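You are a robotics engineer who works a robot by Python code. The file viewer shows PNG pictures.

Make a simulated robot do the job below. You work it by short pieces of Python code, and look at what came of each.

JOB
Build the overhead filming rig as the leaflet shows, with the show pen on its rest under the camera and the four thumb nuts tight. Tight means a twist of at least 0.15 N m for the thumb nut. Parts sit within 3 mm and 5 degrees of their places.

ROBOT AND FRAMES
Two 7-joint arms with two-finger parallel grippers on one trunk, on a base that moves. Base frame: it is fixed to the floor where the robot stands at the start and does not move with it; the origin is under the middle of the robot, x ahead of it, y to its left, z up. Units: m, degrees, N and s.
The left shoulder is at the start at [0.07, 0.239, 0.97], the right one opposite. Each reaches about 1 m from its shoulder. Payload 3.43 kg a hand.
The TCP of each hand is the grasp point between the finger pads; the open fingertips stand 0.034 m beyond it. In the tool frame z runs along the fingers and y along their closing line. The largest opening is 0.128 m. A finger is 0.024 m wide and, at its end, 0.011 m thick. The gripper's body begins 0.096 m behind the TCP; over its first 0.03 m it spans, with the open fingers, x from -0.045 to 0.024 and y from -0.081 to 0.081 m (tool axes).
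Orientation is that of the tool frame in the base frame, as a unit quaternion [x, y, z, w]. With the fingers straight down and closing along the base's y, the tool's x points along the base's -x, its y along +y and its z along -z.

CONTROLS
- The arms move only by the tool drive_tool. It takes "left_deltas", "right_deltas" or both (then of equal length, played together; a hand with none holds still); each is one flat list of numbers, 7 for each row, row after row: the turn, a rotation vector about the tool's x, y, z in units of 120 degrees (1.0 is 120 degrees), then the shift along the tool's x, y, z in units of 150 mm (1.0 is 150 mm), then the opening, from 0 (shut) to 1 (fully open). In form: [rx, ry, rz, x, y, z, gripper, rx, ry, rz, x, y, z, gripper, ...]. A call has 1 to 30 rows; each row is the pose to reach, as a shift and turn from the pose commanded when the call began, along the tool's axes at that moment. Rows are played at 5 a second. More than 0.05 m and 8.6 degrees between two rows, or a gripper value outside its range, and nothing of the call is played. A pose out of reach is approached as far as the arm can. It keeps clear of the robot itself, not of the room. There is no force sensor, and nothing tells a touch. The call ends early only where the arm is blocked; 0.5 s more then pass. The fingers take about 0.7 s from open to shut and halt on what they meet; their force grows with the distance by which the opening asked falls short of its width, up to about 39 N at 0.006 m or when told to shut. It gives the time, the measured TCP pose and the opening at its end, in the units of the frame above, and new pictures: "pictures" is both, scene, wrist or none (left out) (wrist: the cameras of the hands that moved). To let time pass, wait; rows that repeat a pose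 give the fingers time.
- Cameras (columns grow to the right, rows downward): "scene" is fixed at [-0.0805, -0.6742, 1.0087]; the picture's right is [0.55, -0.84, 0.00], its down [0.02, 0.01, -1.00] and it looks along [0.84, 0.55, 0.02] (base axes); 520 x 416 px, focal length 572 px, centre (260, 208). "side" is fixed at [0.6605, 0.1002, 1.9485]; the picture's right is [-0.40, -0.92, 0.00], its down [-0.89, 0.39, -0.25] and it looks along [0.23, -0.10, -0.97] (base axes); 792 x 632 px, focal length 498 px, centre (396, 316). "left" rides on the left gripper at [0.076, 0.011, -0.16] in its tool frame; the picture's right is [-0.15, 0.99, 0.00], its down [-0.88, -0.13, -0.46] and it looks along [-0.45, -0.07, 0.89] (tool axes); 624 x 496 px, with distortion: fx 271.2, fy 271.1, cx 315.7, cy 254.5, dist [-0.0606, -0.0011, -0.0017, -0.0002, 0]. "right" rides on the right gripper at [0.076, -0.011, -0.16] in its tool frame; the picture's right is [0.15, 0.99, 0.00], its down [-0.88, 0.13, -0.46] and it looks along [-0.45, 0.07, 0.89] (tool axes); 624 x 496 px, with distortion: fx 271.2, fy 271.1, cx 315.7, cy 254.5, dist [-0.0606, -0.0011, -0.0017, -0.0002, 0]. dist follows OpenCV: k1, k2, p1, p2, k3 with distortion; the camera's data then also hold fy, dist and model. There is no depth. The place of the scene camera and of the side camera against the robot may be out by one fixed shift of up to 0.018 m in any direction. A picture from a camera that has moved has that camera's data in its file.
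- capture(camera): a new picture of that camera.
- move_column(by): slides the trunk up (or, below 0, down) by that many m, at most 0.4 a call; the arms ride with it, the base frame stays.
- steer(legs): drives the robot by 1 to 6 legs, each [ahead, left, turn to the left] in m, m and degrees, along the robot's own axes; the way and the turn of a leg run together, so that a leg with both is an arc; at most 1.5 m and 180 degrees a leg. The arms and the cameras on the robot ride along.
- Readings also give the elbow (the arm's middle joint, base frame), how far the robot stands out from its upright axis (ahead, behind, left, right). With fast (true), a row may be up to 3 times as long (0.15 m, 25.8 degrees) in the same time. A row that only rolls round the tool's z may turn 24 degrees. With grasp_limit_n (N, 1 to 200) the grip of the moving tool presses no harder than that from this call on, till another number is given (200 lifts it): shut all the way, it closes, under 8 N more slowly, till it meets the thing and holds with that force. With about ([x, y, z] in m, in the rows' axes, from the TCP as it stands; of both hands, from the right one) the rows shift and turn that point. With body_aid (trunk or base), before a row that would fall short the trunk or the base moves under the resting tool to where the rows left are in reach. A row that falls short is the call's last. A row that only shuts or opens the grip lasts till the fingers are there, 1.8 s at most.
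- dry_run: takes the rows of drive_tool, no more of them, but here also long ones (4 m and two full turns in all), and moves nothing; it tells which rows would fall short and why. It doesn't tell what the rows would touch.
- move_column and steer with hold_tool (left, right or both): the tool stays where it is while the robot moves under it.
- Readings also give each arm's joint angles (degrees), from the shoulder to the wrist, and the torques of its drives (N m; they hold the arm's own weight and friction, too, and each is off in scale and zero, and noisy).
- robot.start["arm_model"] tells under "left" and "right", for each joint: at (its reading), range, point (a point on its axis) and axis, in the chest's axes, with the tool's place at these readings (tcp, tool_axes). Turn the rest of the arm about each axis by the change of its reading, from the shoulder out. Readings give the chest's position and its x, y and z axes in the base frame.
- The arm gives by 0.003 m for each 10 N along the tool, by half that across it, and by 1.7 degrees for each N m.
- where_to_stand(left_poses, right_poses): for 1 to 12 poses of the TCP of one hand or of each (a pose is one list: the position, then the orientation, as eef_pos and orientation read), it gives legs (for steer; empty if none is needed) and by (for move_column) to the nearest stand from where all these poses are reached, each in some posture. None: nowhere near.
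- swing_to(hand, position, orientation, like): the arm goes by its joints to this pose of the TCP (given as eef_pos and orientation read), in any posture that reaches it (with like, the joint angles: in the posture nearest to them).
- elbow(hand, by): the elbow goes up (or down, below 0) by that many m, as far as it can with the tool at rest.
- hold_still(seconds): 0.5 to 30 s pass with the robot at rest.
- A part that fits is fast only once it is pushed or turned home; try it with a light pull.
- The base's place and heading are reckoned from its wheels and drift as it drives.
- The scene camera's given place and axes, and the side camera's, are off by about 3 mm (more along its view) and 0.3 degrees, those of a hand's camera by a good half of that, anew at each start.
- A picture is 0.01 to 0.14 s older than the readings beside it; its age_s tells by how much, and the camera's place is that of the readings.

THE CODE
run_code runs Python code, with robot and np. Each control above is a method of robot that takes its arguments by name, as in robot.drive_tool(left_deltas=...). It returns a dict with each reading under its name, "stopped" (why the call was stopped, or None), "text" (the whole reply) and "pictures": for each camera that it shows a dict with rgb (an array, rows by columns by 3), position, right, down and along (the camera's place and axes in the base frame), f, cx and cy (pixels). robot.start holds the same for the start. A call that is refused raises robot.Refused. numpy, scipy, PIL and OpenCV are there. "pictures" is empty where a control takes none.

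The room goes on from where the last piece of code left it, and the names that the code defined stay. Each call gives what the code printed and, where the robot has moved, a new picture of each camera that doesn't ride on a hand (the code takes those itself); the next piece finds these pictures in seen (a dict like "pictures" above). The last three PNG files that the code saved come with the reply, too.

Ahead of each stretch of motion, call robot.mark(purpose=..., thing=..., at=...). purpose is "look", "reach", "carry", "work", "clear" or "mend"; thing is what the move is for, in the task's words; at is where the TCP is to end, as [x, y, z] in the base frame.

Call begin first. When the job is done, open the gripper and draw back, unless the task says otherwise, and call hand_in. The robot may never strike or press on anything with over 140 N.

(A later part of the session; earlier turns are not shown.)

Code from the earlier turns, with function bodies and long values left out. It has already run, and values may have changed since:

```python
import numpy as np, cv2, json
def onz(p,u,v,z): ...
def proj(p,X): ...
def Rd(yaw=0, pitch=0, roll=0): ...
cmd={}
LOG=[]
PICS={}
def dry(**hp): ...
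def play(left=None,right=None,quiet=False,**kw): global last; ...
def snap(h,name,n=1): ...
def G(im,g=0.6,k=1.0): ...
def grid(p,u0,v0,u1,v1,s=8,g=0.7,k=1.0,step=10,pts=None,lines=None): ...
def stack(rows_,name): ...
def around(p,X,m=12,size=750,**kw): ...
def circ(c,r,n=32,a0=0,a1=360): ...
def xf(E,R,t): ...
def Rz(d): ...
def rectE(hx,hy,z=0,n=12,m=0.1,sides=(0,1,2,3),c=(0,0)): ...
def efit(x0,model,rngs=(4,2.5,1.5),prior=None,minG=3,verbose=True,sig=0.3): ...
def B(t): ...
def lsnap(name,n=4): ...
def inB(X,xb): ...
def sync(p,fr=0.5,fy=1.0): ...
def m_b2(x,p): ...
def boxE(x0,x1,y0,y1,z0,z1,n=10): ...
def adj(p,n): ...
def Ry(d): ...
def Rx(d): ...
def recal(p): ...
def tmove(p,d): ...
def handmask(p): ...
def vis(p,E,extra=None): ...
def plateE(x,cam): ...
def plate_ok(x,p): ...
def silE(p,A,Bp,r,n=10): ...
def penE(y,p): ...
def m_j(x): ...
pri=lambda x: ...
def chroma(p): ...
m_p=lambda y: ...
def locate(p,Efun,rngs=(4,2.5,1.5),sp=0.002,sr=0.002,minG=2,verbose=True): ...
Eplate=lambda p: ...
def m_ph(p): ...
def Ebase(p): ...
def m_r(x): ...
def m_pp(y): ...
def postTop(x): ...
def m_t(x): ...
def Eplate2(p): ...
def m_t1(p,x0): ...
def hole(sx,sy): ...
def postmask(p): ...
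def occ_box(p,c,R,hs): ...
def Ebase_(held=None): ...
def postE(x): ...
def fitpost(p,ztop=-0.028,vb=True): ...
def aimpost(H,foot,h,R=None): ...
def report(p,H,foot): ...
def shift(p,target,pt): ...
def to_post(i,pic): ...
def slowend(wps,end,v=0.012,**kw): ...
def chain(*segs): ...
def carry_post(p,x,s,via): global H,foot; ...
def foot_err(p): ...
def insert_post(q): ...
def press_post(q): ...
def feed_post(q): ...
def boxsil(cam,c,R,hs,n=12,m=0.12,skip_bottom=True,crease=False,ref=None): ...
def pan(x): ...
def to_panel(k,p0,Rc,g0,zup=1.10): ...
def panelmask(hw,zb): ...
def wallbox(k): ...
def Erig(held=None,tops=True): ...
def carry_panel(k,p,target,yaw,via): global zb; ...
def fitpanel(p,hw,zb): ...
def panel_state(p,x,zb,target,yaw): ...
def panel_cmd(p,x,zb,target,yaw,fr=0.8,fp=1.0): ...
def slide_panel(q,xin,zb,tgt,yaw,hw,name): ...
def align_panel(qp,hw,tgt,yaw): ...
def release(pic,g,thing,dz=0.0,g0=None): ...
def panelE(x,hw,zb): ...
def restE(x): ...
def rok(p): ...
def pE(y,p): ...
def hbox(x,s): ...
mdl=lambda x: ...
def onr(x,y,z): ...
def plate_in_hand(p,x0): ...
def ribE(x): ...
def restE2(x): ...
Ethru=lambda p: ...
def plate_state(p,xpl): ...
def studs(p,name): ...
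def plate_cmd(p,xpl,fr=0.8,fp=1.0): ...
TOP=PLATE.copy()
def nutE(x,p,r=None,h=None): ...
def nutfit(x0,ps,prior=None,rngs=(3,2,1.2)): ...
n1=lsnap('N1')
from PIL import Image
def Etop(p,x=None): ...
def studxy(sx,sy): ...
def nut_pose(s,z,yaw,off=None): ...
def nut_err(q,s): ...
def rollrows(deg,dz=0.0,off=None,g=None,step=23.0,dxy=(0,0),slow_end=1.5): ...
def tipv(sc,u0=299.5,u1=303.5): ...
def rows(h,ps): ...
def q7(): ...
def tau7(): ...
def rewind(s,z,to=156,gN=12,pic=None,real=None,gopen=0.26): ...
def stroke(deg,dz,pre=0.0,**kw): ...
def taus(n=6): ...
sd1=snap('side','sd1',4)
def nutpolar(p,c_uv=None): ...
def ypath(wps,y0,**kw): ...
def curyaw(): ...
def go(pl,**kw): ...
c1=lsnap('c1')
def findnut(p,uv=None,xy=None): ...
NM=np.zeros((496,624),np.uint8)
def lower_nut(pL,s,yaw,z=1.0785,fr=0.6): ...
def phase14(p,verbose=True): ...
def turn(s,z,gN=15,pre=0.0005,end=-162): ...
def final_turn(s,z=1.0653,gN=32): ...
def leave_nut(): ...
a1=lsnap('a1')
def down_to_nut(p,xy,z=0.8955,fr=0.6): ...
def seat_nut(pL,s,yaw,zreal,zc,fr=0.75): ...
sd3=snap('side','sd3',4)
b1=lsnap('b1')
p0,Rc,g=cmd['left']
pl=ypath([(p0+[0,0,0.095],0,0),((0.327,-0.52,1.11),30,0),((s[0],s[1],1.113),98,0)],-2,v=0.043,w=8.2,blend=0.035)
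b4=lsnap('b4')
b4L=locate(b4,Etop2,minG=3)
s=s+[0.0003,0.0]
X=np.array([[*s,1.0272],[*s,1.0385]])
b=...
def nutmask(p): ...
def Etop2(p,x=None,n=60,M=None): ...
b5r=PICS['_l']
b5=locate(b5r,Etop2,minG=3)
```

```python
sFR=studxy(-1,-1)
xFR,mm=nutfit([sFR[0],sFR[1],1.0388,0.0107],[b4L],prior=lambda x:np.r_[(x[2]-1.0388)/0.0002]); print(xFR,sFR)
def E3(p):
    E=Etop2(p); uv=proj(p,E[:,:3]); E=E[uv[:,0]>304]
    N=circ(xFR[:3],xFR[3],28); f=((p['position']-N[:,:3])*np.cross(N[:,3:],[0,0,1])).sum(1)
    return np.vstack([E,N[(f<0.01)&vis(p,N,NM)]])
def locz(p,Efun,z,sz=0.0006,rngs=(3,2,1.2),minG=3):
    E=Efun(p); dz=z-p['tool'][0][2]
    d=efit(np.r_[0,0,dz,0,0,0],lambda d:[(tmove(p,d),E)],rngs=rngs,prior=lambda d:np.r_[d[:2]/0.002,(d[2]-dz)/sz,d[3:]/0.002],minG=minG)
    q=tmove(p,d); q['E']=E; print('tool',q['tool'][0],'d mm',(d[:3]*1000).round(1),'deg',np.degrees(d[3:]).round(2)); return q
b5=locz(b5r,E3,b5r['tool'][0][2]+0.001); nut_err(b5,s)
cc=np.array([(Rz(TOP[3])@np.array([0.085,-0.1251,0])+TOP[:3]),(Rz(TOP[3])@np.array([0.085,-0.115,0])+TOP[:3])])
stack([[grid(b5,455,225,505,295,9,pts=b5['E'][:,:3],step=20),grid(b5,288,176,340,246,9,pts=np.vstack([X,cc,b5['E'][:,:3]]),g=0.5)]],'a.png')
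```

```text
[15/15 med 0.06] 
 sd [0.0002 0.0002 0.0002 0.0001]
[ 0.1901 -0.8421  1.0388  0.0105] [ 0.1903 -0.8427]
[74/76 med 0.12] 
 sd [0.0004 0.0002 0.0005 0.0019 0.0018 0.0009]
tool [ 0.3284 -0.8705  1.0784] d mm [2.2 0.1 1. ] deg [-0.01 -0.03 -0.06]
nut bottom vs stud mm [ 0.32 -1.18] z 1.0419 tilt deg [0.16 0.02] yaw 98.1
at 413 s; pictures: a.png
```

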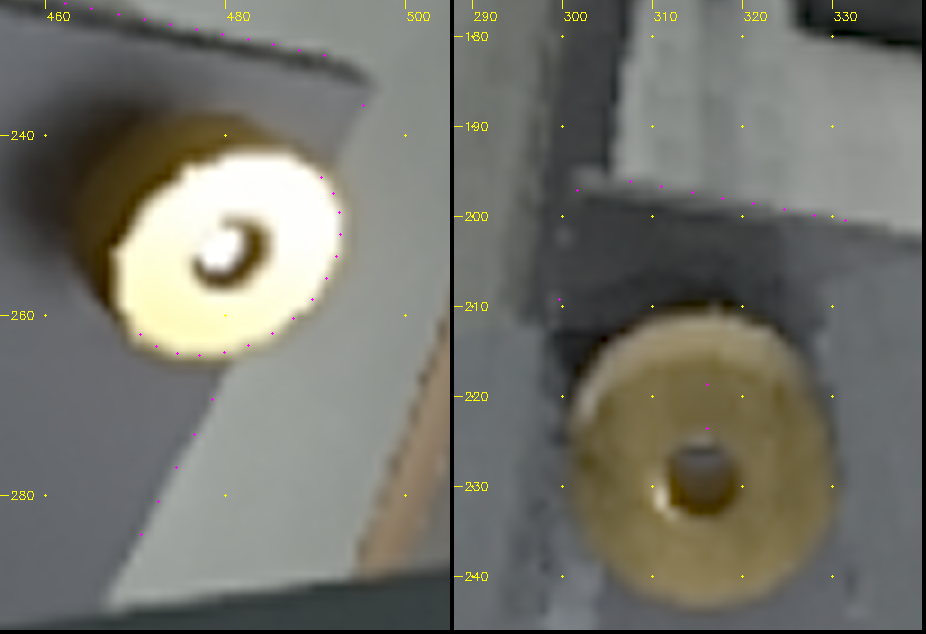

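```python
c0=cmd['left'][0].copy(); sync(b5,0.5,0.7); cmd['left'][0]+=[-0.0003,0.0002,0]
P1,R1=nut_pose(s,1.0655,98); z0=cmd['left'][0][2]; zc=1.0655
play(left=[(np.array([P1[0],P1[1],z]),R1,0) for z in (z0-0.0008,z0-0.0025,z0-0.005,z0-0.008,(z0-0.008+2*zc)/3,zc)])
b6r=lsnap('b6'); b6=locz(b6r,E3,b6r['tool'][0][2]+0.0008); nut_err(b6,s)
stack([[grid(b6,288,186,340,246,11,pts=np.vstack([X,cc]),g=0.6)]],'a.png')
```

```text
t=414.4 left cmd [ 0.3282 -0.8693  1.0655] err mm [0.3 1.1 2.4] rot [ 0.05 -0.15  0.22] w 0.0211 
   q [97.8, -2.0, -97.8, 61.7, 100.4, -86.5, 161.3] tau [30.31, -0.3, 8.61, -2.13, -0.31, 0.48, 0.12] elbow [ 0.139 -0.579  1.319]
[69/72 med 0.11] 
 sd [0.0004 0.0002 0.0005 0.0019 0.0018 0.0009]
tool [ 0.3286 -0.8692  1.0682] d mm [0.1 0.  1.3] deg [-0.02  0.06 -0.07]
nut bottom vs stud mm [0.48 0.12] z 1.0317 tilt deg [0.12 0.07] yaw 98.1
at 414 s; pictures: scene, side, a.png
```

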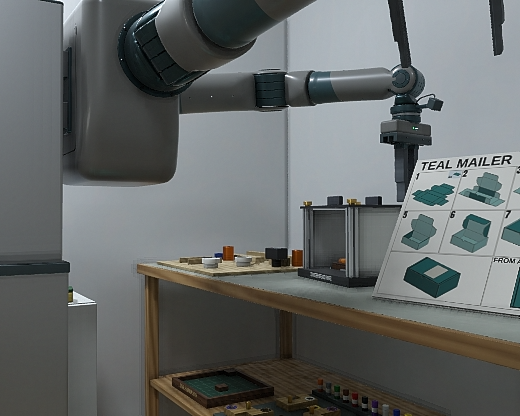

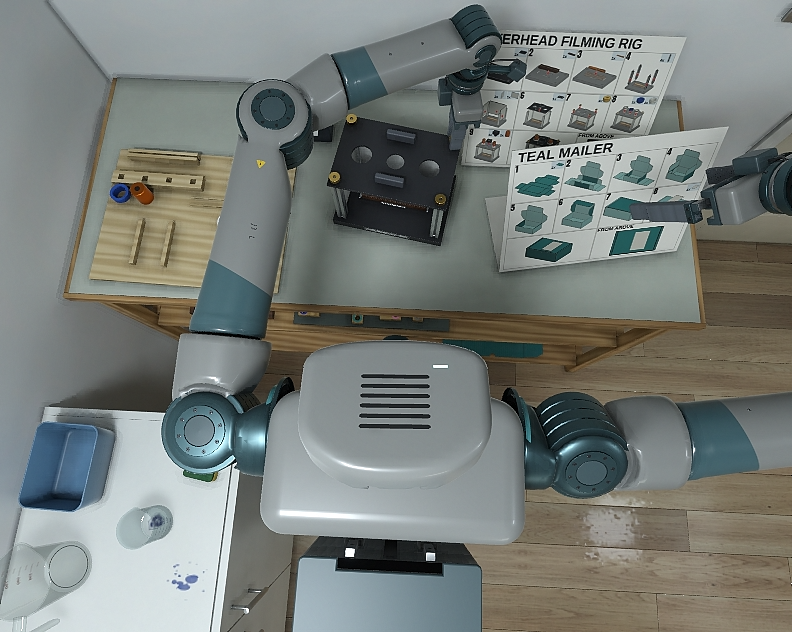

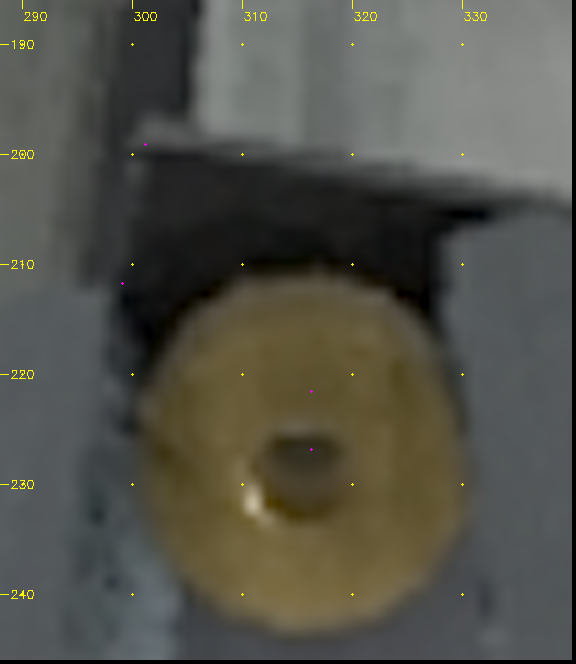

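```python
robot.mark(purpose="work",thing="thumb nut",at=B((s[0],s[1],1.064)))
play(left=rollrows(q7()+162,0.0008))
b7=lsnap('b7'); phase14(b7)
R_=[turn(s,1.066,pre=0.0012),turn(s,1.0655),turn(s,1.0652)]
q=locate(R_[-1][1],Etop2,minG=3)
stack([[grid(b7,297,210,335,248,10)]+[grid(r[1],297,210,335,248,10) for r in R_]],'a.png')
```

```text
t=418.2 left cmd [ 0.3284 -0.8691  1.0647] err mm [-0.7  1.5  2.8] rot [0.02 0.11 0.05] w 0.0211 
   q [93.4, -1.8, -89.0, 61.3, 92.6, -92.4, -161.8] tau [29.87, -0.88, 8.54, -2.16, -0.53, 0.36, 0.07] elbow [ 0.146 -0.579  1.29 ]
yaw   134.7 phase in hand   9.9 in room   3.7 amp 0.091 noise 0.041 c [-0.95  0.29] w 0.0211
t=423.4 left cmd [ 0.3281 -0.8688  1.066 ] err mm [0.2 1.  0.8] rot [0.   0.   0.19] w 0.0216 
   q [97.8, -1.7, -97.6, 62.2, 100.4, -86.6, 163.0] tau [31.83, -0.58, 10.12, -2.49, 0.19, 0.21, 0.12] elbow [ 0.14  -0.581  1.318]
t=427.2 left cmd [ 0.3281 -0.8688  1.0639] err mm [-1.3  0.3  1.9] rot [-0.04  0.47 -0.07] w 0.0215 
   q [93.2, -1.8, -88.6, 61.2, 92.4, -92.6, -162.3] tau [28.88, -1.97, 9.27, -1.51, -0.13, 0.53, 0.11] elbow [ 0.146 -0.578  1.286]
yaw    99.5 phase in hand   0.2 in room   3.6 amp 0.048 noise 0.050 c [ 0.06 -0.08] w 0.0216
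yaw   134.5 phase in hand   0.7 in room  20.5 amp 0.080 noise 0.041 c [-0.46  0.25] w 0.0215
t=432.4 left cmd [ 0.3281 -0.8688  1.0655] err mm [ 0.7  1.4 -0.5] rot [0.26 0.25 0.22] w 0.021 
   q [97.4, -2.0, -97.3, 61.5, 100.1, -87.0, 162.5] tau [33.11, -0.5, 11.06, -2.89, -0.14, 0.44, 0.15] elbow [ 0.142 -0.582  1.316]
t=436.2 left cmd [ 0.3281 -0.8688  1.0641] err mm [0.4 1.7 0. ] rot [ 0.06  0.34 -0.06] w 0.0209 
   q [93.8, -1.7, -89.7, 61.4, 93.5, -91.9, -161.8] tau [31.68, 0.93, 8.34, -0.59, -0.51, 0.48, 0.03] elbow [ 0.145 -0.582  1.291]
yaw    99.4 phase in hand  17.3 in room  20.8 amp 0.032 noise 0.039 c [ 0.36 -0.12] w 0.021
yaw   134.9 phase in hand  17.8 in room  11.5 amp 0.103 noise 0.042 c [-0.38  0.21] w 0.0209
t=441.3 left cmd [ 0.3281 -0.8688  1.0652] err mm [-0.4 -0.9 -0.9] rot [-0.2   0.36  0.23] w 0.0215 
   q [97.0, -1.9, -96.8, 61.6, 99.8, -87.0, 162.6] tau [32.44, -1.4, 10.42, -2.56, 0.15, 0.29, 0.14] elbow [ 0.142 -0.58   1.314]
t=445.1 left cmd [ 0.3281 -0.8688  1.0638] err mm [-0.5 -0.7 -0.4] rot [0.04 0.23 0.3 ] w 0.0212 
   q [93.6, -1.7, -89.6, 61.6, 93.1, -91.9, -161.4] tau [31.75, -0.98, 10.45, -0.76, 0.15, 0.07, 0.1] elbow [ 0.145 -0.58   1.289]
yaw    99.3 phase in hand   4.9 in room   8.5 amp 0.054 noise 0.045 c [-0.91 -0.18] w 0.0215
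yaw   134.7 phase in hand   7.2 in room   1.1 amp 0.064 noise 0.036 c [-1.42  0.2 ] w 0.0212
[29/29 med 0.10] 
 sd [0.0004 0.0004 0.0019 0.002  0.002  0.0013]
tool [ 0.3291 -0.8695  1.0629] d mm [ 1.2  0.2 -0.2] deg [ 0.02 -0.01  0.1 ] | vs cmd [ 1.  -0.7 -0.9] [0.18 0.24 0.35]
at 445 s; pictures: scene, side, a.png
```

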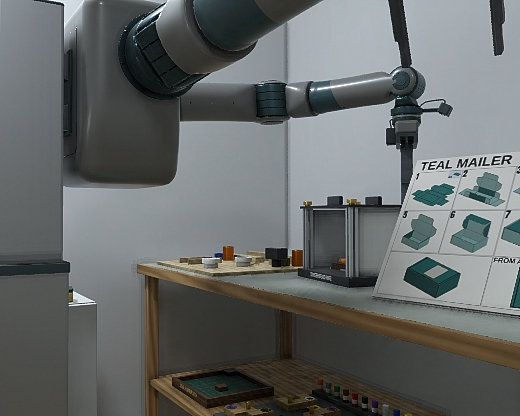

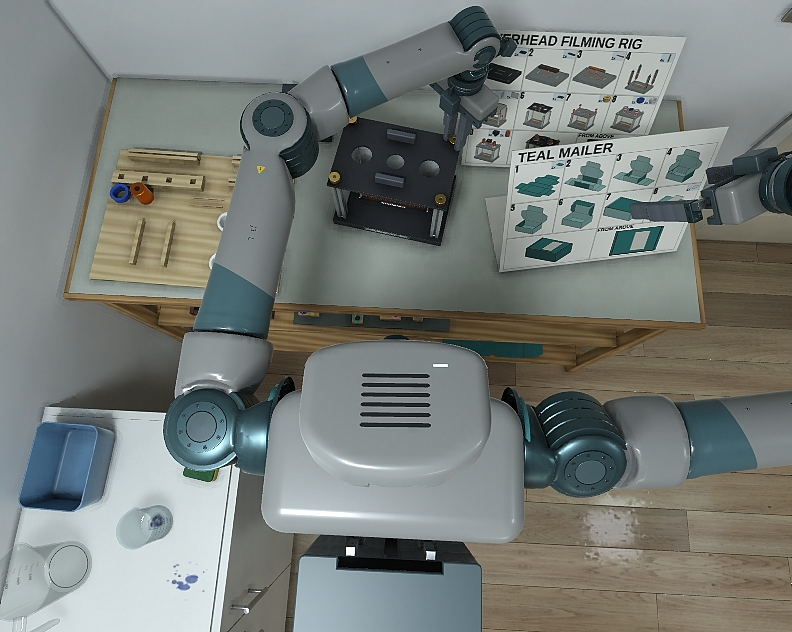

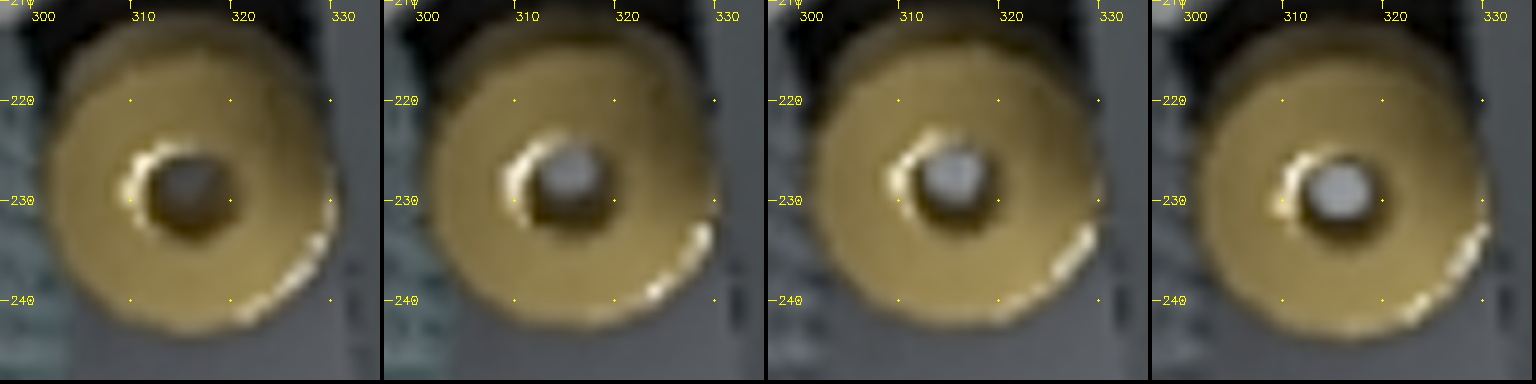

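```python
F4=final_turn(s,1.0655)
sd4=snap('side','sd4',4)
stack([[grid(p,297,210,335,248,12) for p in F4],[grid(sd1,320,105,470,255,4,step=20),grid(sd4,320,105,470,255,4,step=20)]],'a.png')
```

```text
t=449.9 left cmd [ 0.3281 -0.8688  1.0655] err mm [-0.2  1.3  0.4] rot [0.   0.   0.01] w 0.0209 
   q [97.1, -1.8, -96.5, 61.8, 99.4, -87.3, 162.5] tau [32.34, -0.36, 10.44, -1.56, 0.08, 0.21, 0.0] elbow [ 0.143 -0.579  1.312]
t=453.5 left cmd [ 0.3281 -0.8688  1.0647] err mm [-0.3  1.   1.3] rot [0.24 0.1  0.24] w 0.0209 
   q [93.0, -1.7, -88.9, 61.7, 92.1, -92.4, -150.4] tau [31.02, -2.79, 10.01, -1.56, 0.01, 0.2, -0.04] elbow [ 0.149 -0.581  1.287]
t=454.3 left cmd [ 0.3281 -0.8688  1.0647] err mm [-0.5  1.2  1.2] rot [0.   0.   0.59] w 0.0205 
   q [92.7, -1.6, -88.3, 62.0, 91.5, -92.6, -162.8] tau [30.98, -1.96, 10.32, 0.03, 0.13, 0.48, 0.0] elbow [ 0.145 -0.576  1.288]
yaw    99.2 phase in hand  20.7 in room  24.3 amp 0.077 noise 0.044 c [ 0.21 -0.03] w 0.0209
yaw   145.7 phase in hand   6.9 in room  15.5 amp 0.133 noise 0.028 c [-0.11  0.23] w 0.0209
yaw   132.7 phase in hand  22.7 in room  18.6 amp 0.056 noise 0.031 c [0.26 0.38] w 0.0205
at 454 s; pictures: scene, side, a.png
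```

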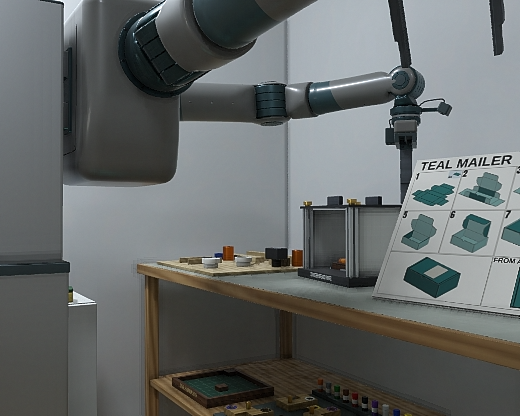

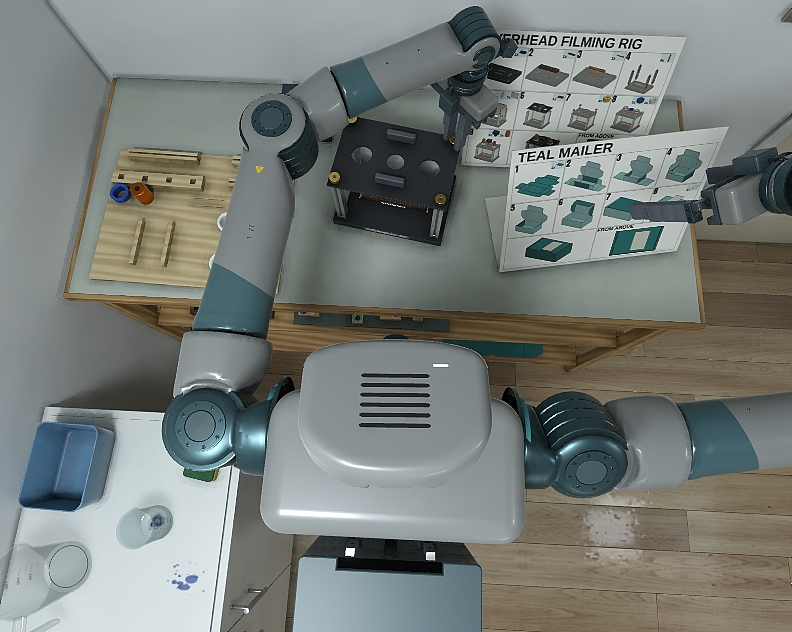

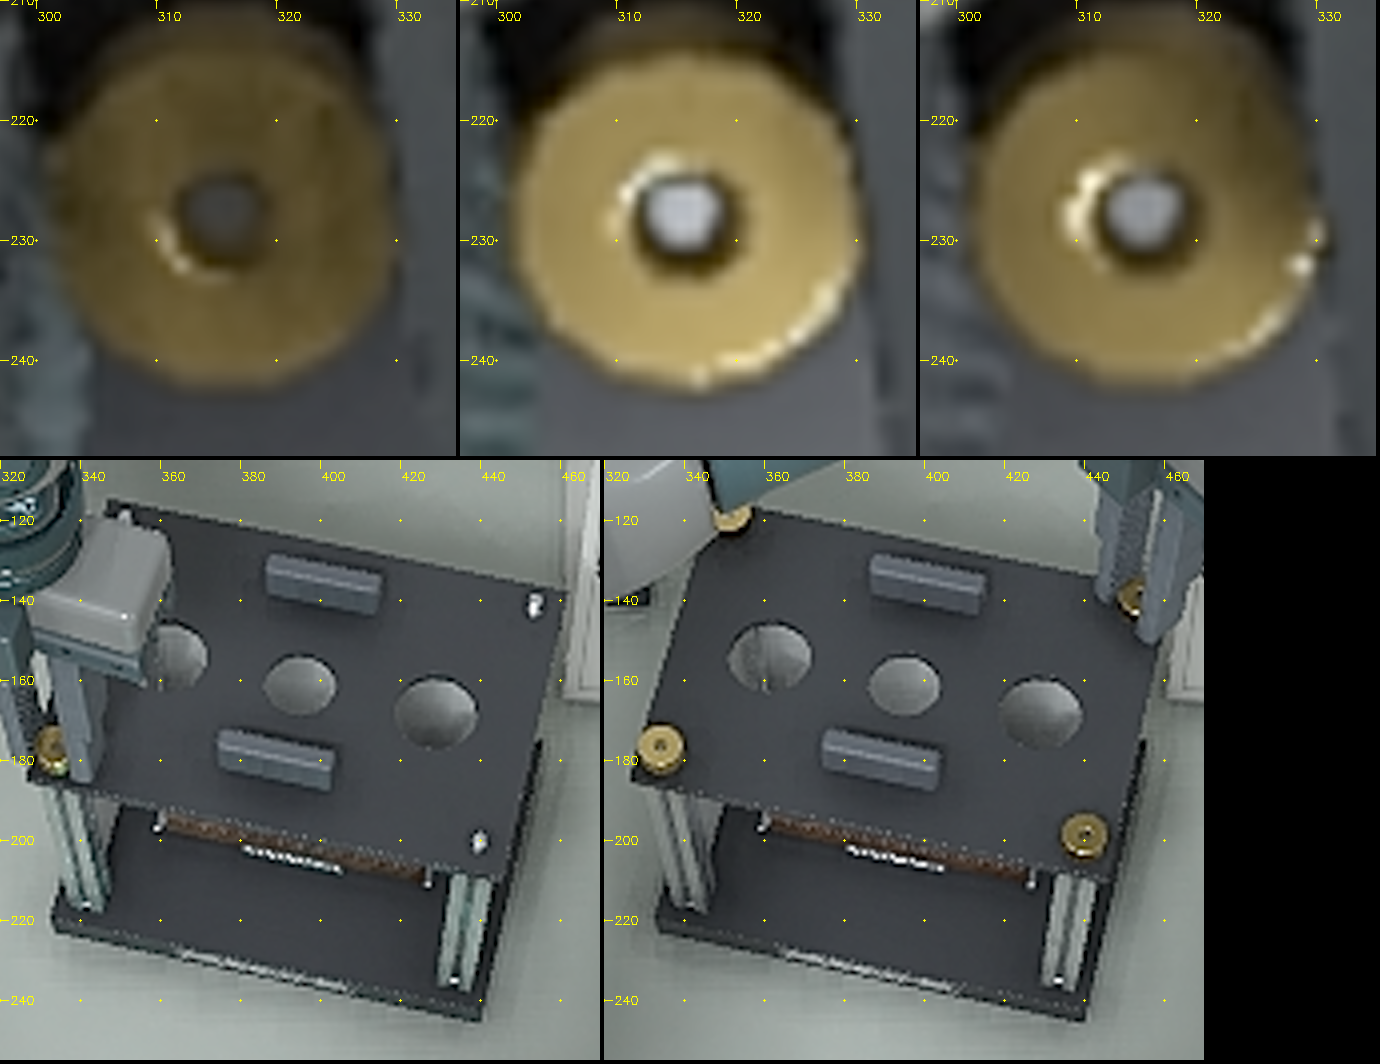

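```python
print(list(PICS.keys()))
Image.fromarray(G(cv2.resize(b4['f32'],(1248,992),interpolation=cv2.INTER_CUBIC),0.8,1.0)).save('a.png')
stack([[grid(a1,0,155,200,285,5,step=20),grid(c1,400,15,500,195,5,step=20)],[grid(n1,455,200,595,285,6,step=20),grid(snap('scene','sc',6),195,240,305,275,7,step=20)]],'b.png')
```

```text
['side0', 'scene0', 'L0', 'R0', 'L1', 'R1', 'L2', 'R2', 'side1', 'scene1', 'L3', 'scene2', 'L4', 'L5', 'L6', 'L7', 'c', 's7', 'L8', 's8', 'L9', 'L10', 'L11', 'L12', 'L13', 'L14', 'c4', 'L15', 's15', 'L16', 'L17', 'L18', 'c5', 'L19', 'L20', 'L21', 'L22', 'L23', 's', 'P3', 'Q', 'P2', 'P1', 'PN0', 'PN1', 'PN2', 'T1', 'T2', 'T3', 's3', 'c3', 'T4', 'T5', 'T6', 's5', 'r5', 'N1', 's6', 'n2', 'n3', 'n4', 'n5', 'sc5', 'n6', 'sc6', 'n7', 'sc7', 'n8', 'sc8', 'n9', 'sc9', 'n10', 'sc10', 'n11', 'sc11', 'n12', 'sc12', 'n13', 'n14', 'sc14', 'n15', 'n16', 'sc16', 'n17', 'sc17', 'n18', 'n19', 'sc19', 'n20', 'n21_0', 'n21_1', 'n21_2', 'n21_3', 'sc21', 'n22', 'sd0', 'n23_0', 'n23_1', 'sd1', 'n24', 'n25', 'sc25', 'c1', '_d', '_l', '_s', 'sc', 'c7', '_a', '_b', '_c', 'sd2', 'a1', 'a3', 'a4', 'a7', 'sd3', 'b1', 'b3', 'b4', 'b6', 'b7', 'sd4']
at 454 s; pictures: a.png, b.png
```

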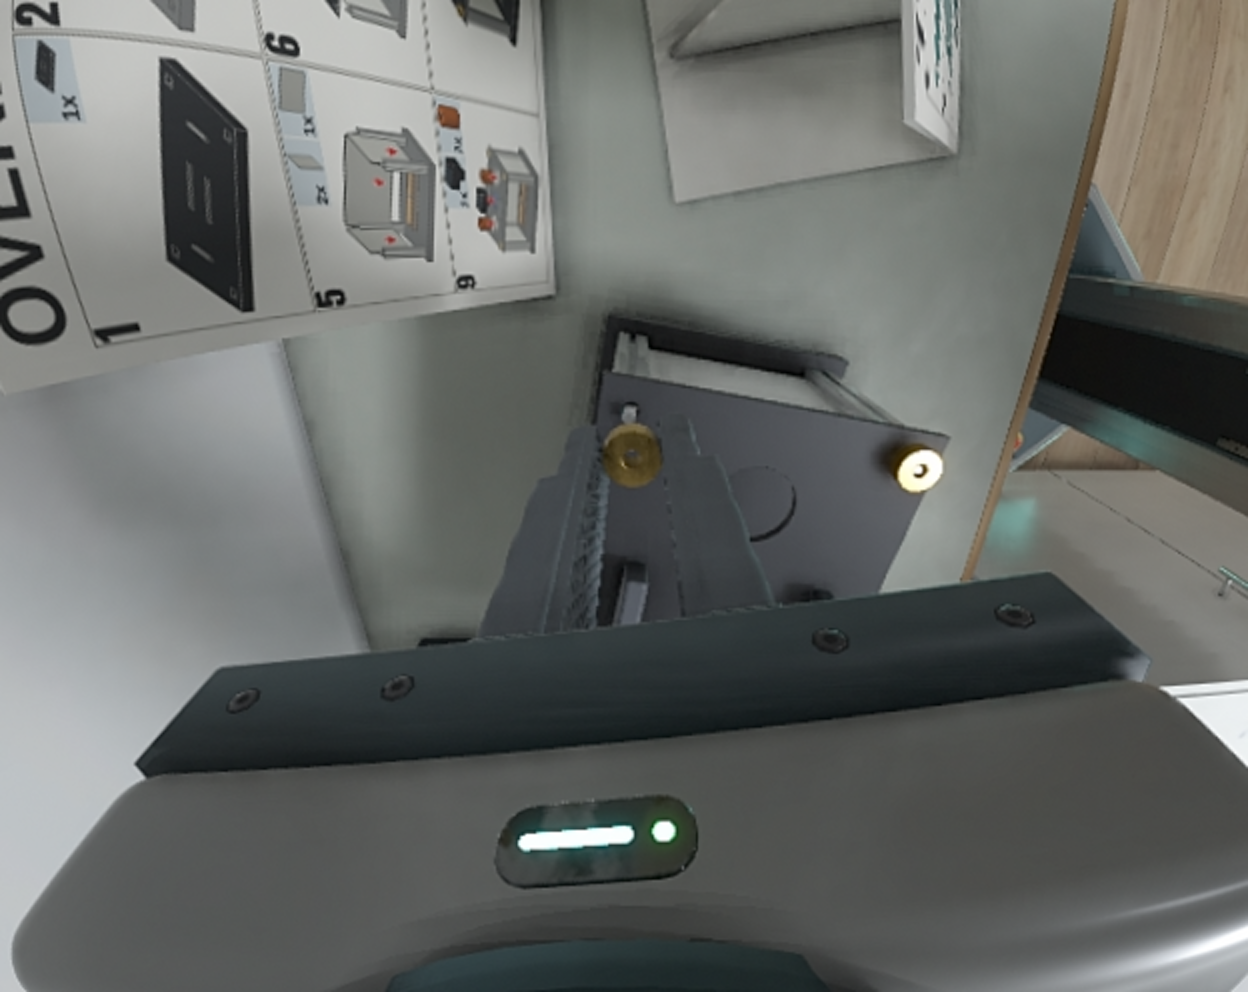

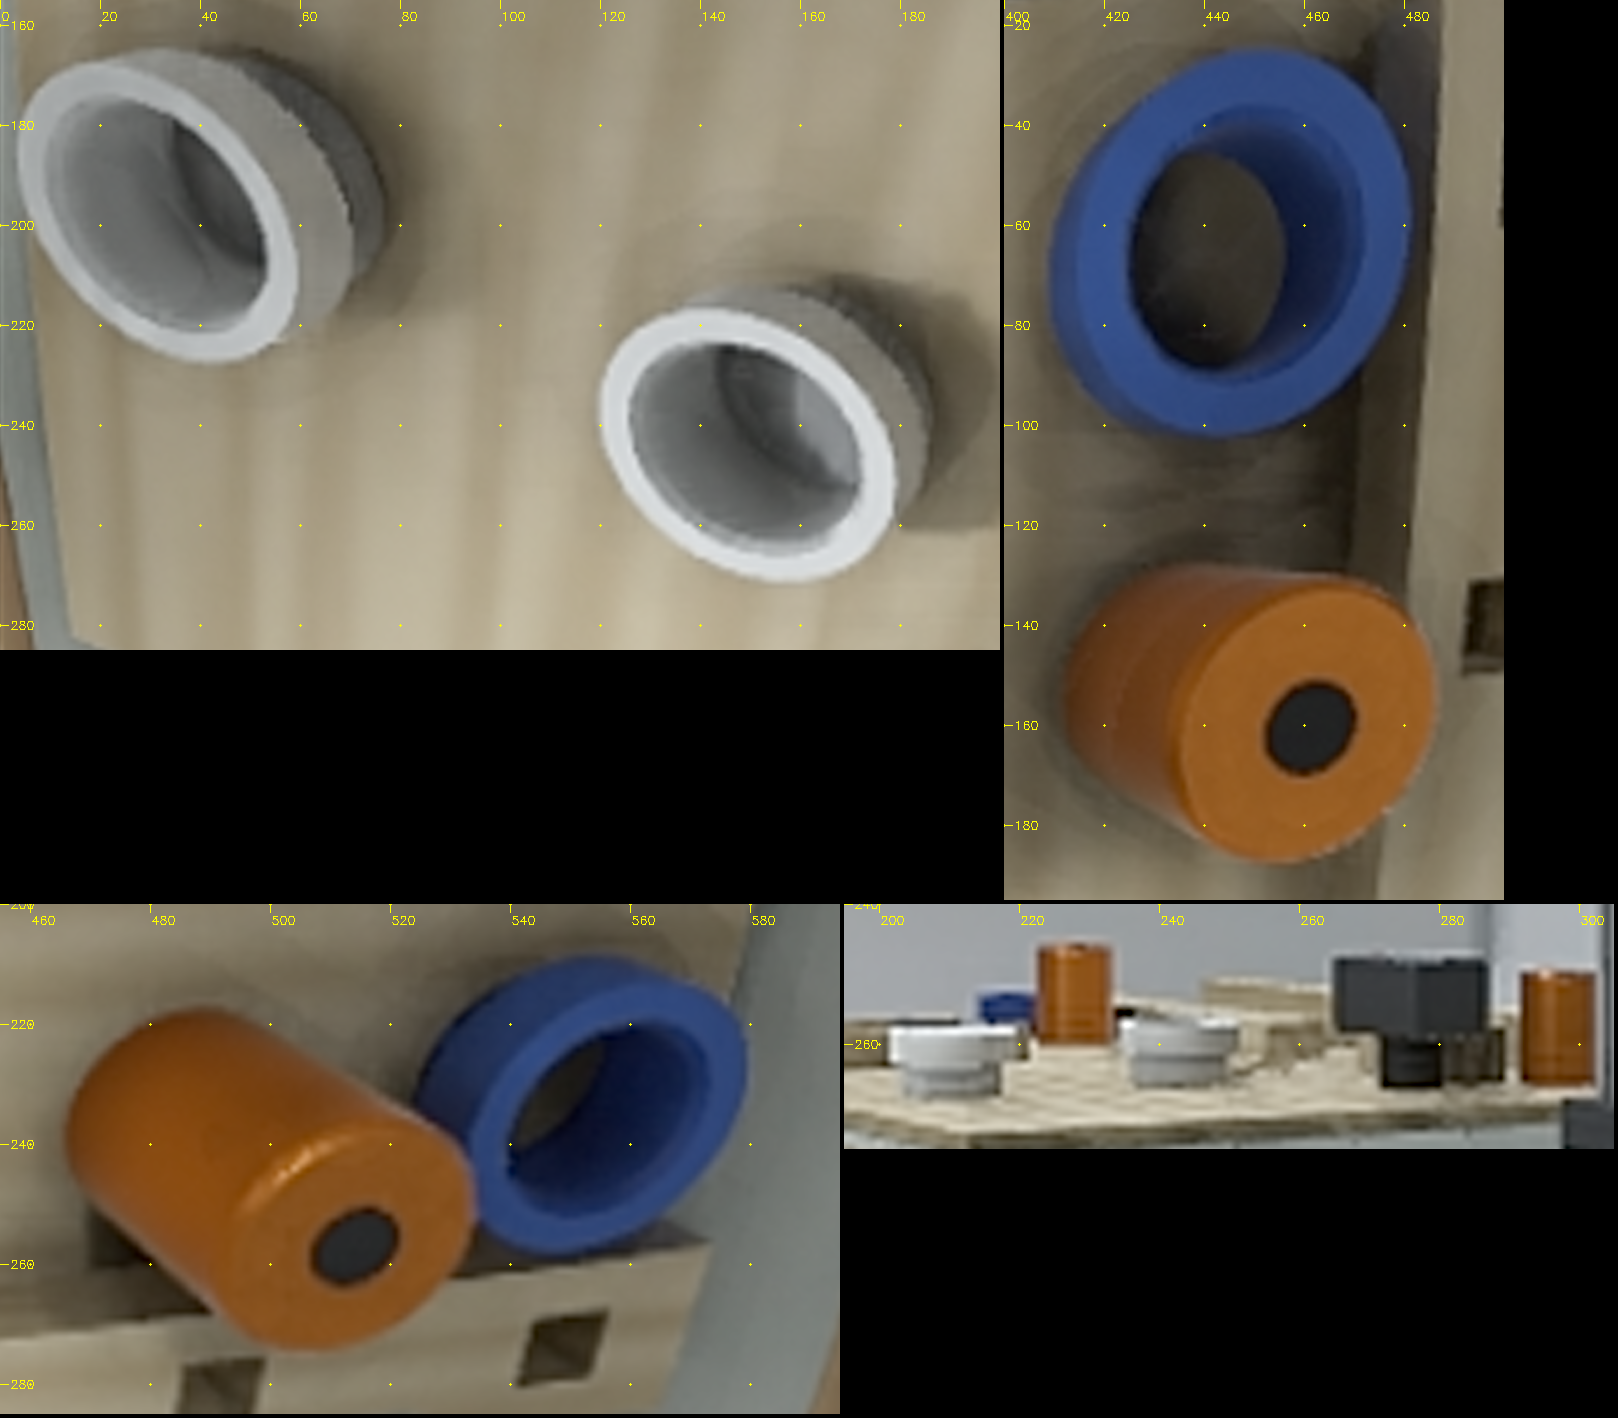

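```python
def facing(p,E): return ((p['position']-E[:,:3])*np.cross(E[:,3:],[0,0,1])).sum(1)
def sleeveE(x,p,sel=None):
    """x: a,l,ztop,R,rin,h flange"""
    A=circ((x[0],x[1],x[2]),x[3],36); Bq=circ((x[0],x[1],x[2]-x[5]),x[3],36); C=circ((x[0],x[1],x[2]),x[4],36)
    E=np.vstack([A,Bq,C])
    if sel is None: return np.r_[facing(p,A)<-0.002,facing(p,Bq)>0.015,facing(p,C)>0.01]&vis(p,E)
    return E[sel]
def fitmulti(x0,ps,Ef,prior=None,rngs=(5,3,2,1.2),masks=None,sp=0.0008,sr=0.002):
    n=len(x0); sels=[Ef(x0,p) for p in ps]
    if masks:
        for i,p in enumerate(ps):
            if masks[i] is not None: sels[i]=sels[i]&vis(p,Ef(x0,p,np.ones(len(sels[i]),bool)),masks[i])
    mdl=lambda y:[(tmove(p,np.r_[y[n+3*i:n+3*i+3],0,0,0]),Ef(y[:n],p,sels[i])) for i,p in enumerate(ps)]
    y=efit(np.r_[x0,np.zeros(3*len(ps))],mdl,rngs=rngs,prior=lambda y:np.r_[y[n:]/sp,prior(y[:n]) if prior else []])
    print(y[:n].round(4),(y[n:]*1000).round(1)); return y[:n],mdl(y)
def hullmask(p,X,grow=2):
    M=np.zeros((496,624),np.uint8); cv2.fillConvexPoly(M,cv2.convexHull(np.round(proj(p,X)).astype(np.int32)),1); return cv2.dilate(M,np.ones((2*grow+1,)*2,np.uint8))
cyl=lambda c,r,z0,z1:np.vstack([circ((c[0],c[1],z),r,16)[:,:3] for z in(z0,z1)])
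c=onz(c1,448.5,62.5,0.88); print(c)
RING,m1=fitmulti([c[0],c[1],0.88,0.023,0.0155,0.012],[c1,n1],sleeveE,masks=[None,hullmask(n1,cyl((0.259,-0.146),0.019,0.858,0.905),4)])
c=onz(n1,239,214.5,0.884); print(c)
W1,m2=fitmulti([c[0],c[1],0.884,0.026,0.02,0.012],[a1,n1,b1],sleeveE)
c=onz(n1,202,71,0.884); print(c)
W2,m3=fitmulti([c[0],c[1],0.884,0.026,0.02,0.012],[a1,n1],sleeveE)
stack([[around(p,E[:,:3],m=6,size=420,step=0) for p,E in m1+m3],[around(p,E[:,:3],m=6,size=420,step=0) for p,E in m2]],'a.png')
```

```text
[ 0.2615 -0.0918  0.88  ]
[45/49 med 0.11] [37/37 med 0.13] 
 sd [0.0009 0.0009 0.0015 0.0002 0.0001 0.0004 0.0006 0.0008 0.0006 0.0006 0.0008 0.0006]
[ 0.2627 -0.0927  0.8777  0.0221  0.0156  0.0129] [ 0.   0.   0.8 -0.  -0.  -0.8]
[ 0.1929 -0.3627  0.884 ]
[48/52 med 0.13] [37/37 med 0.14] [23/30 med 0.30] 
 sd [0.0005 0.0006 0.0012 0.0001 0.0001 0.0003 0.0006 0.0006 0.0006 0.0007 0.0005 0.0006 0.0005 0.0006 0.0006]
[ 0.194  -0.3627  0.8858  0.0249  0.0193  0.0114] [-0.5 -0.4  0.1 -0.2  0.6 -0.5  0.7 -0.2  0.4]
[ 0.0927 -0.358   0.884 ]
[49/49 med 0.20] [44/46 med 0.09] 
 sd [0.001  0.0009 0.0016 0.0002 0.0002 0.0002 0.0008 0.0006 0.0006 0.0008 0.0006 0.0006]
[ 0.0929 -0.3587  0.8841  0.0252  0.0192  0.0113] [ 0.1 -0.4 -0.3 -0.1  0.4  0.3]
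at 454 s; pictures: a.png
```

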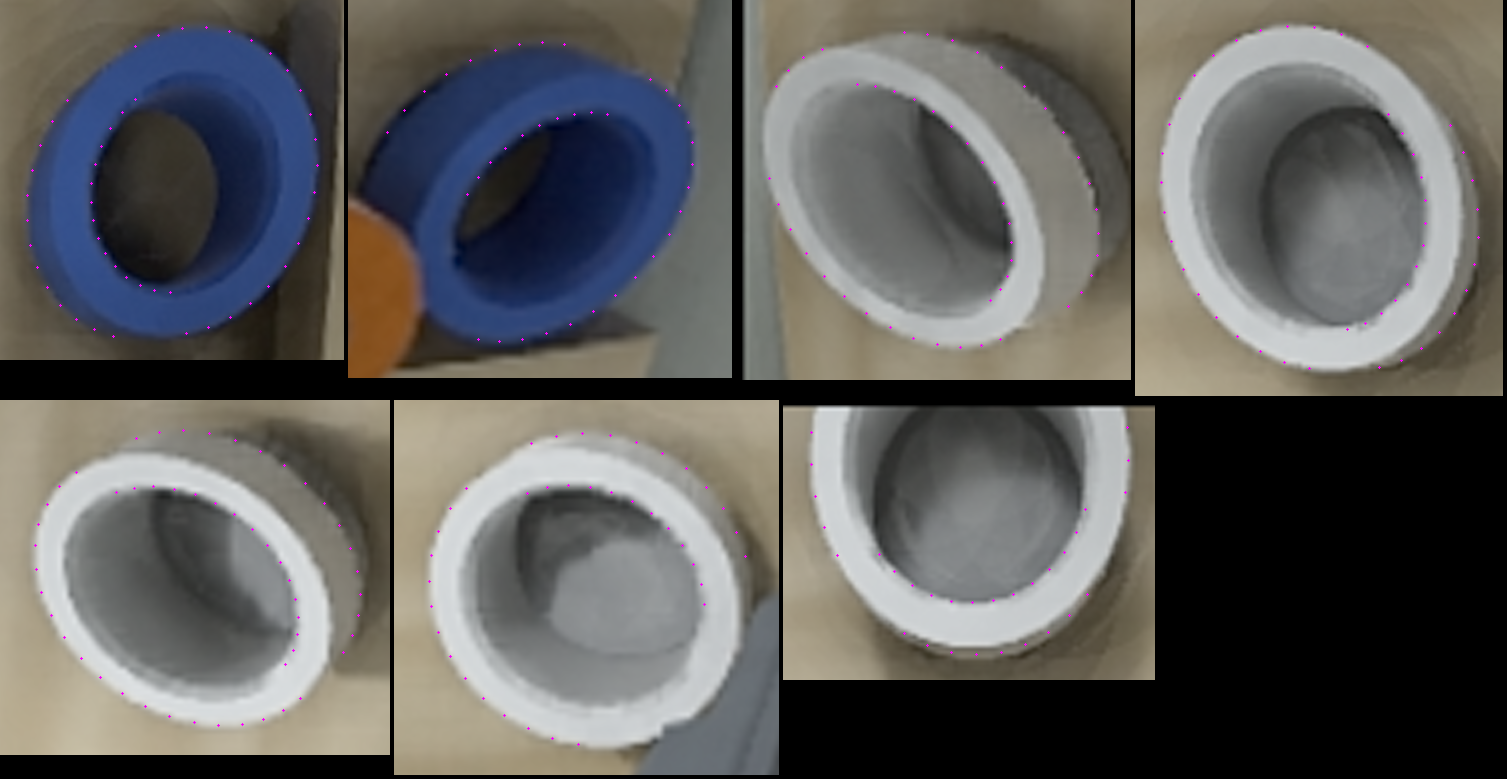

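```python
def lightE(x,p,sel=None):
    """x: a,l,ztop,R, r button"""
    A=circ((x[0],x[1],x[2]-0.0007),x[3]-0.0003,36); Bq=circ((x[0],x[1],0.8585),x[3],36); C=circ((x[0],x[1],x[2]+0.0005),x[4],16)
    E=np.vstack([A,Bq,C])
    if sel is None: return np.r_[facing(p,A)<-0.004,facing(p,Bq)>0.015,facing(p,C)<0.0]&vis(p,E)
    return E[sel]
c=onz(c1,461,160.5,0.904); print(c)
OR1,m4=fitmulti([c[0],c[1],0.904,0.018,0.0055],[c1,n1],lightE)
rk=[onz(c1,u,v,0.8745) for u,v in((487.5,11.5),(481,130),(534,9))]; print(np.round(rk,4))
for z in (0.878,0.88):
    r_,_=fitmulti([0.262,-0.0925,z,0.022,0.0155,0.012],[c1],sleeveE,prior=lambda x:np.r_[(x[2]-z)/1e-4],sp=1e-5)
o_,_=fitmulti(OR1,[c1],lightE,prior=lambda x:np.r_[(x[2]-OR1[2])/1e-4],sp=1e-5)
print([ (round(e['t']),e['cp'].round(3),e['q']) for e in LOG if e['h']=='left' and e['cp'][1]>-0.12][:6])
stack([[around(p,E[:,:3],m=6,size=420,step=0) for p,E in m4]+[grid(c1,440,0,545,140,4,pts=rk)]],'a.png')
```

```text
[ 0.2592 -0.1501  0.904 ]
[40/43 med 0.17] [42/43 med 0.10] 
 sd [0.0006 0.0006 0.0003 0.0001 0.0001 0.0006 0.0006 0.0006 0.0006 0.0006 0.0006]
[ 0.2596 -0.1499  0.9034  0.0177  0.0062] [ 0.3  0.4  0.4 -0.3 -0.4 -0.8]
[[ 0.2901 -0.0658  0.8745]
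 [ 0.2877 -0.1374  0.8745]
 [ 0.322  -0.0672  0.8745]]
[45/49 med 0.10] 
 sd [0.0001 0.0001 0.0001 0.0001 0.0001 0.0006 0.     0.     0.    ]
[ 0.262  -0.0928  0.878   0.0221  0.0153  0.0121] [ 0. -0.  0.]
[45/49 med 0.09] 
 sd [0.0001 0.0001 0.0001 0.0001 0.0001 0.0006 0.     0.     0.    ]
[ 0.2611 -0.093   0.88    0.0219  0.0152  0.0118] [ 0. -0.  0.]
[40/43 med 0.22] 
 sd [0.0001 0.0001 0.0001 0.0001 0.0001 0.     0.     0.    ]
[ 0.259  -0.1503  0.9034  0.0177  0.0062] [ 0. -0.  0.]
[(114, array([ 0.304, -0.089,  0.997]), [94.2, 57.1, -107.3, 46.0, 101.5, -81.7, -14.1]), (115, array([ 0.304, -0.088,  0.996]), [94.1, 56.7, -107.3, 45.2, 101.5, -82.0, -14.5])]
at 454 s; pictures: a.png
```

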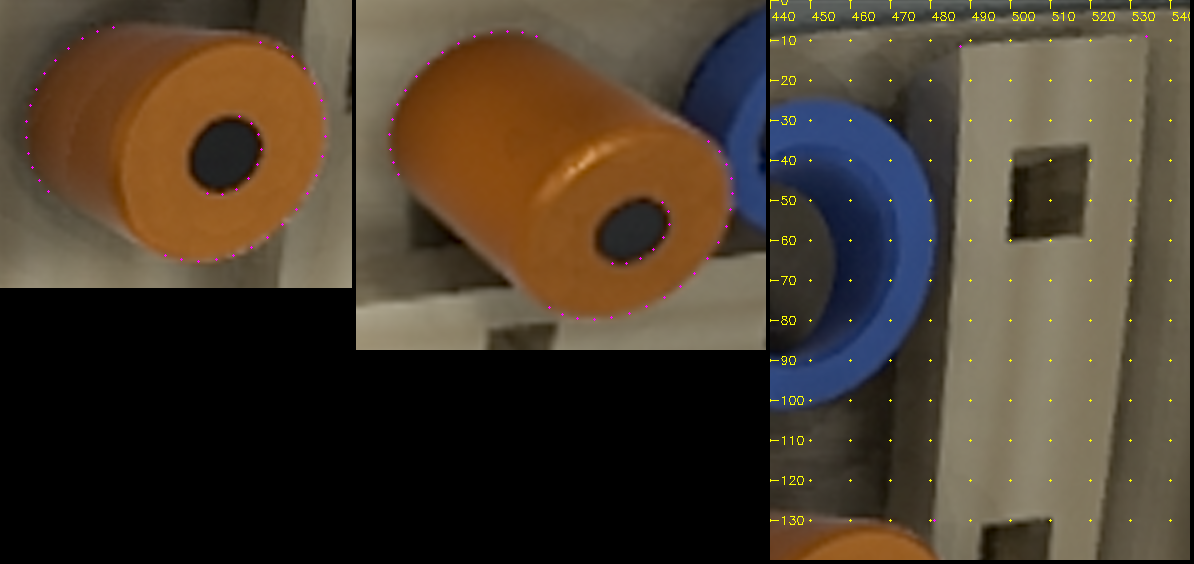

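```python
p0,y0=leave_nut(); print(y0)
RG=np.array([0.2618,-0.0928]); Rg=Rd(-25); tg=RG+(Rg@np.array([0.005,0,0]))[:2]; print(tg)
robot.mark(purpose="reach",thing="blue ring",at=B((tg[0],tg[1],0.904)))
G_R=0.053/0.128
pl=ypath([((p0[0],p0[1],1.108),y0+6,0.26),((0.295,-0.45,1.10),y0+110,0.35),((tg[0],tg[1]-0.012,0.99),-30,G_R),((tg[0],tg[1],0.948),-25,G_R)],y0,v=0.044,w=8.4,blend=0.025)
print(len(pl)); dry(left=pl); go(pl)
r1=lsnap('r1')
Image.fromarray(G(cv2.resize(r1['f32'],(1248,992),interpolation=cv2.INTER_CUBIC),0.8,1.0)).save('a.png')
```

```text
-227.30000000000007
[ 0.2573 -0.0907]
27
every row is in reach
t=461.1 left cmd [ 0.2573 -0.0907  0.948 ] err mm [-0.5  2.3 -2.7] rot [0.   0.   0.17] w 0.0539 
   q [82.7, 65.4, -92.9, 59.2, 92.4, -80.0, -31.0] tau [21.55, 2.12, 9.22, -1.24, -0.17, 0.24, 0.07] elbow [-0.07  -0.155  1.239]
at 461 s; pictures: scene, side, a.png
```

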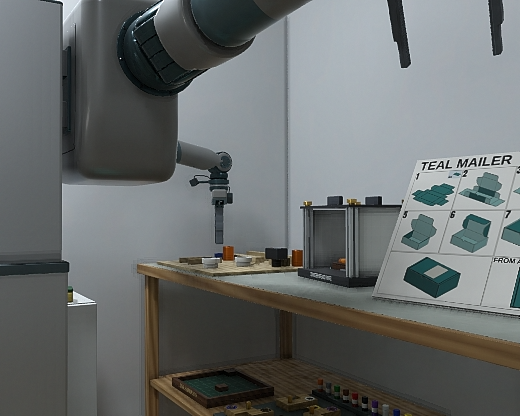

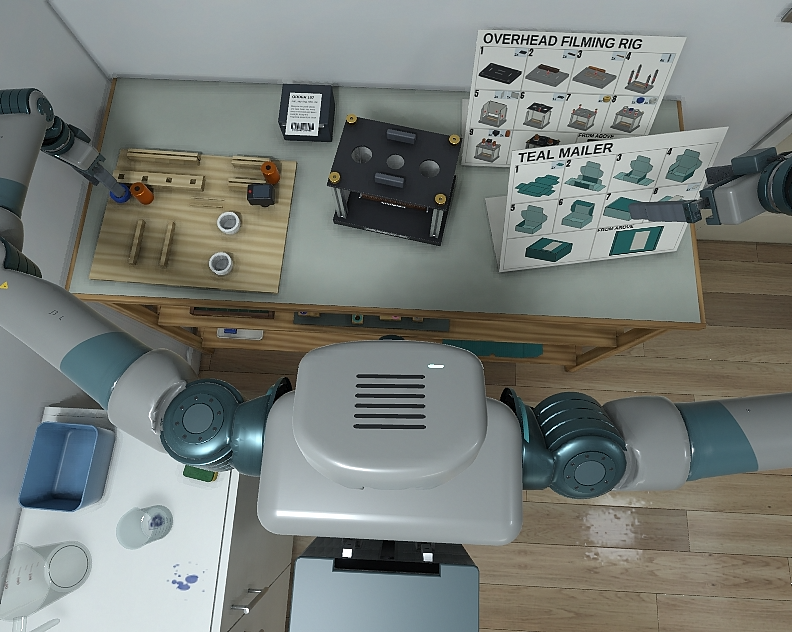

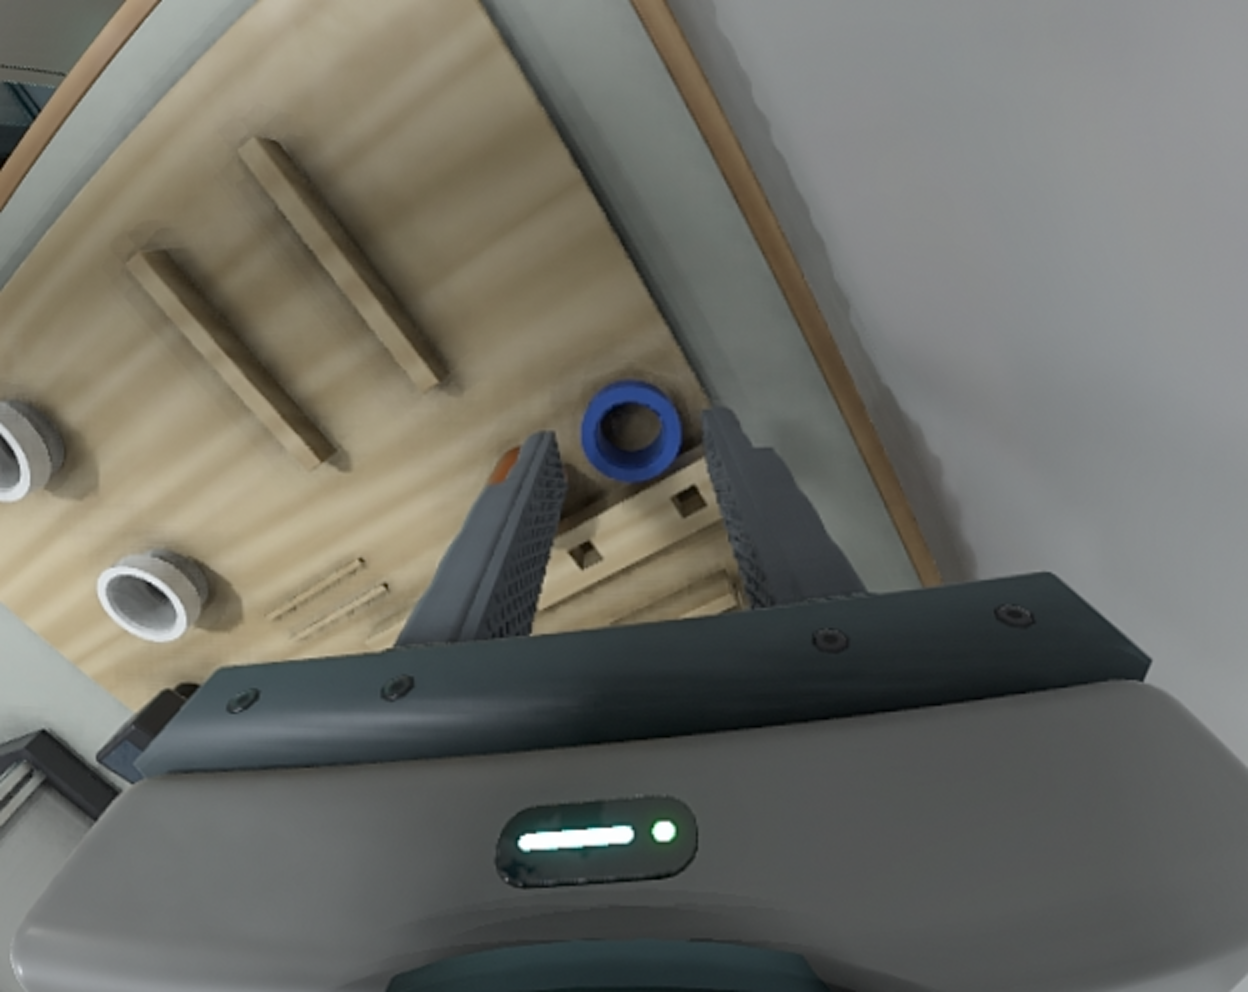

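```python
RING,m1=fitmulti([0.262,-0.0925,0.879,0.022,0.0155,0.012],[r1,c1,n1],sleeveE,masks=[None,None,hullmask(n1,cyl((0.259,-0.146),0.019,0.858,0.905),4)])
q=m1[0][0]; print(q['tool'][0], 'ring in tool',(q['tool'][1].T@(RING[:3]-q['tool'][0])*1000).round(1))
stack([[around(q,m1[0][1][:,:3],m=40,size=900)]],'a.png')
```

```text
[45/47 med 0.12] [45/49 med 0.11] [36/36 med 0.16] 
 sd [0.0006 0.0005 0.0011 0.0001 0.0001 0.0003 0.0005 0.0006 0.0006 0.0005 0.0005 0.0006 0.0005 0.0008 0.0006]
[ 0.2622 -0.0927  0.8776  0.022   0.0156  0.0128] [ 0.6 -0.2  1.1 -0.2  0.1  0.1 -0.4  0.2 -1.2]
[ 0.2566 -0.0883  0.9459] ring in tool [-6.8 -1.5 68.3]
at 461 s; pictures: a.png
```

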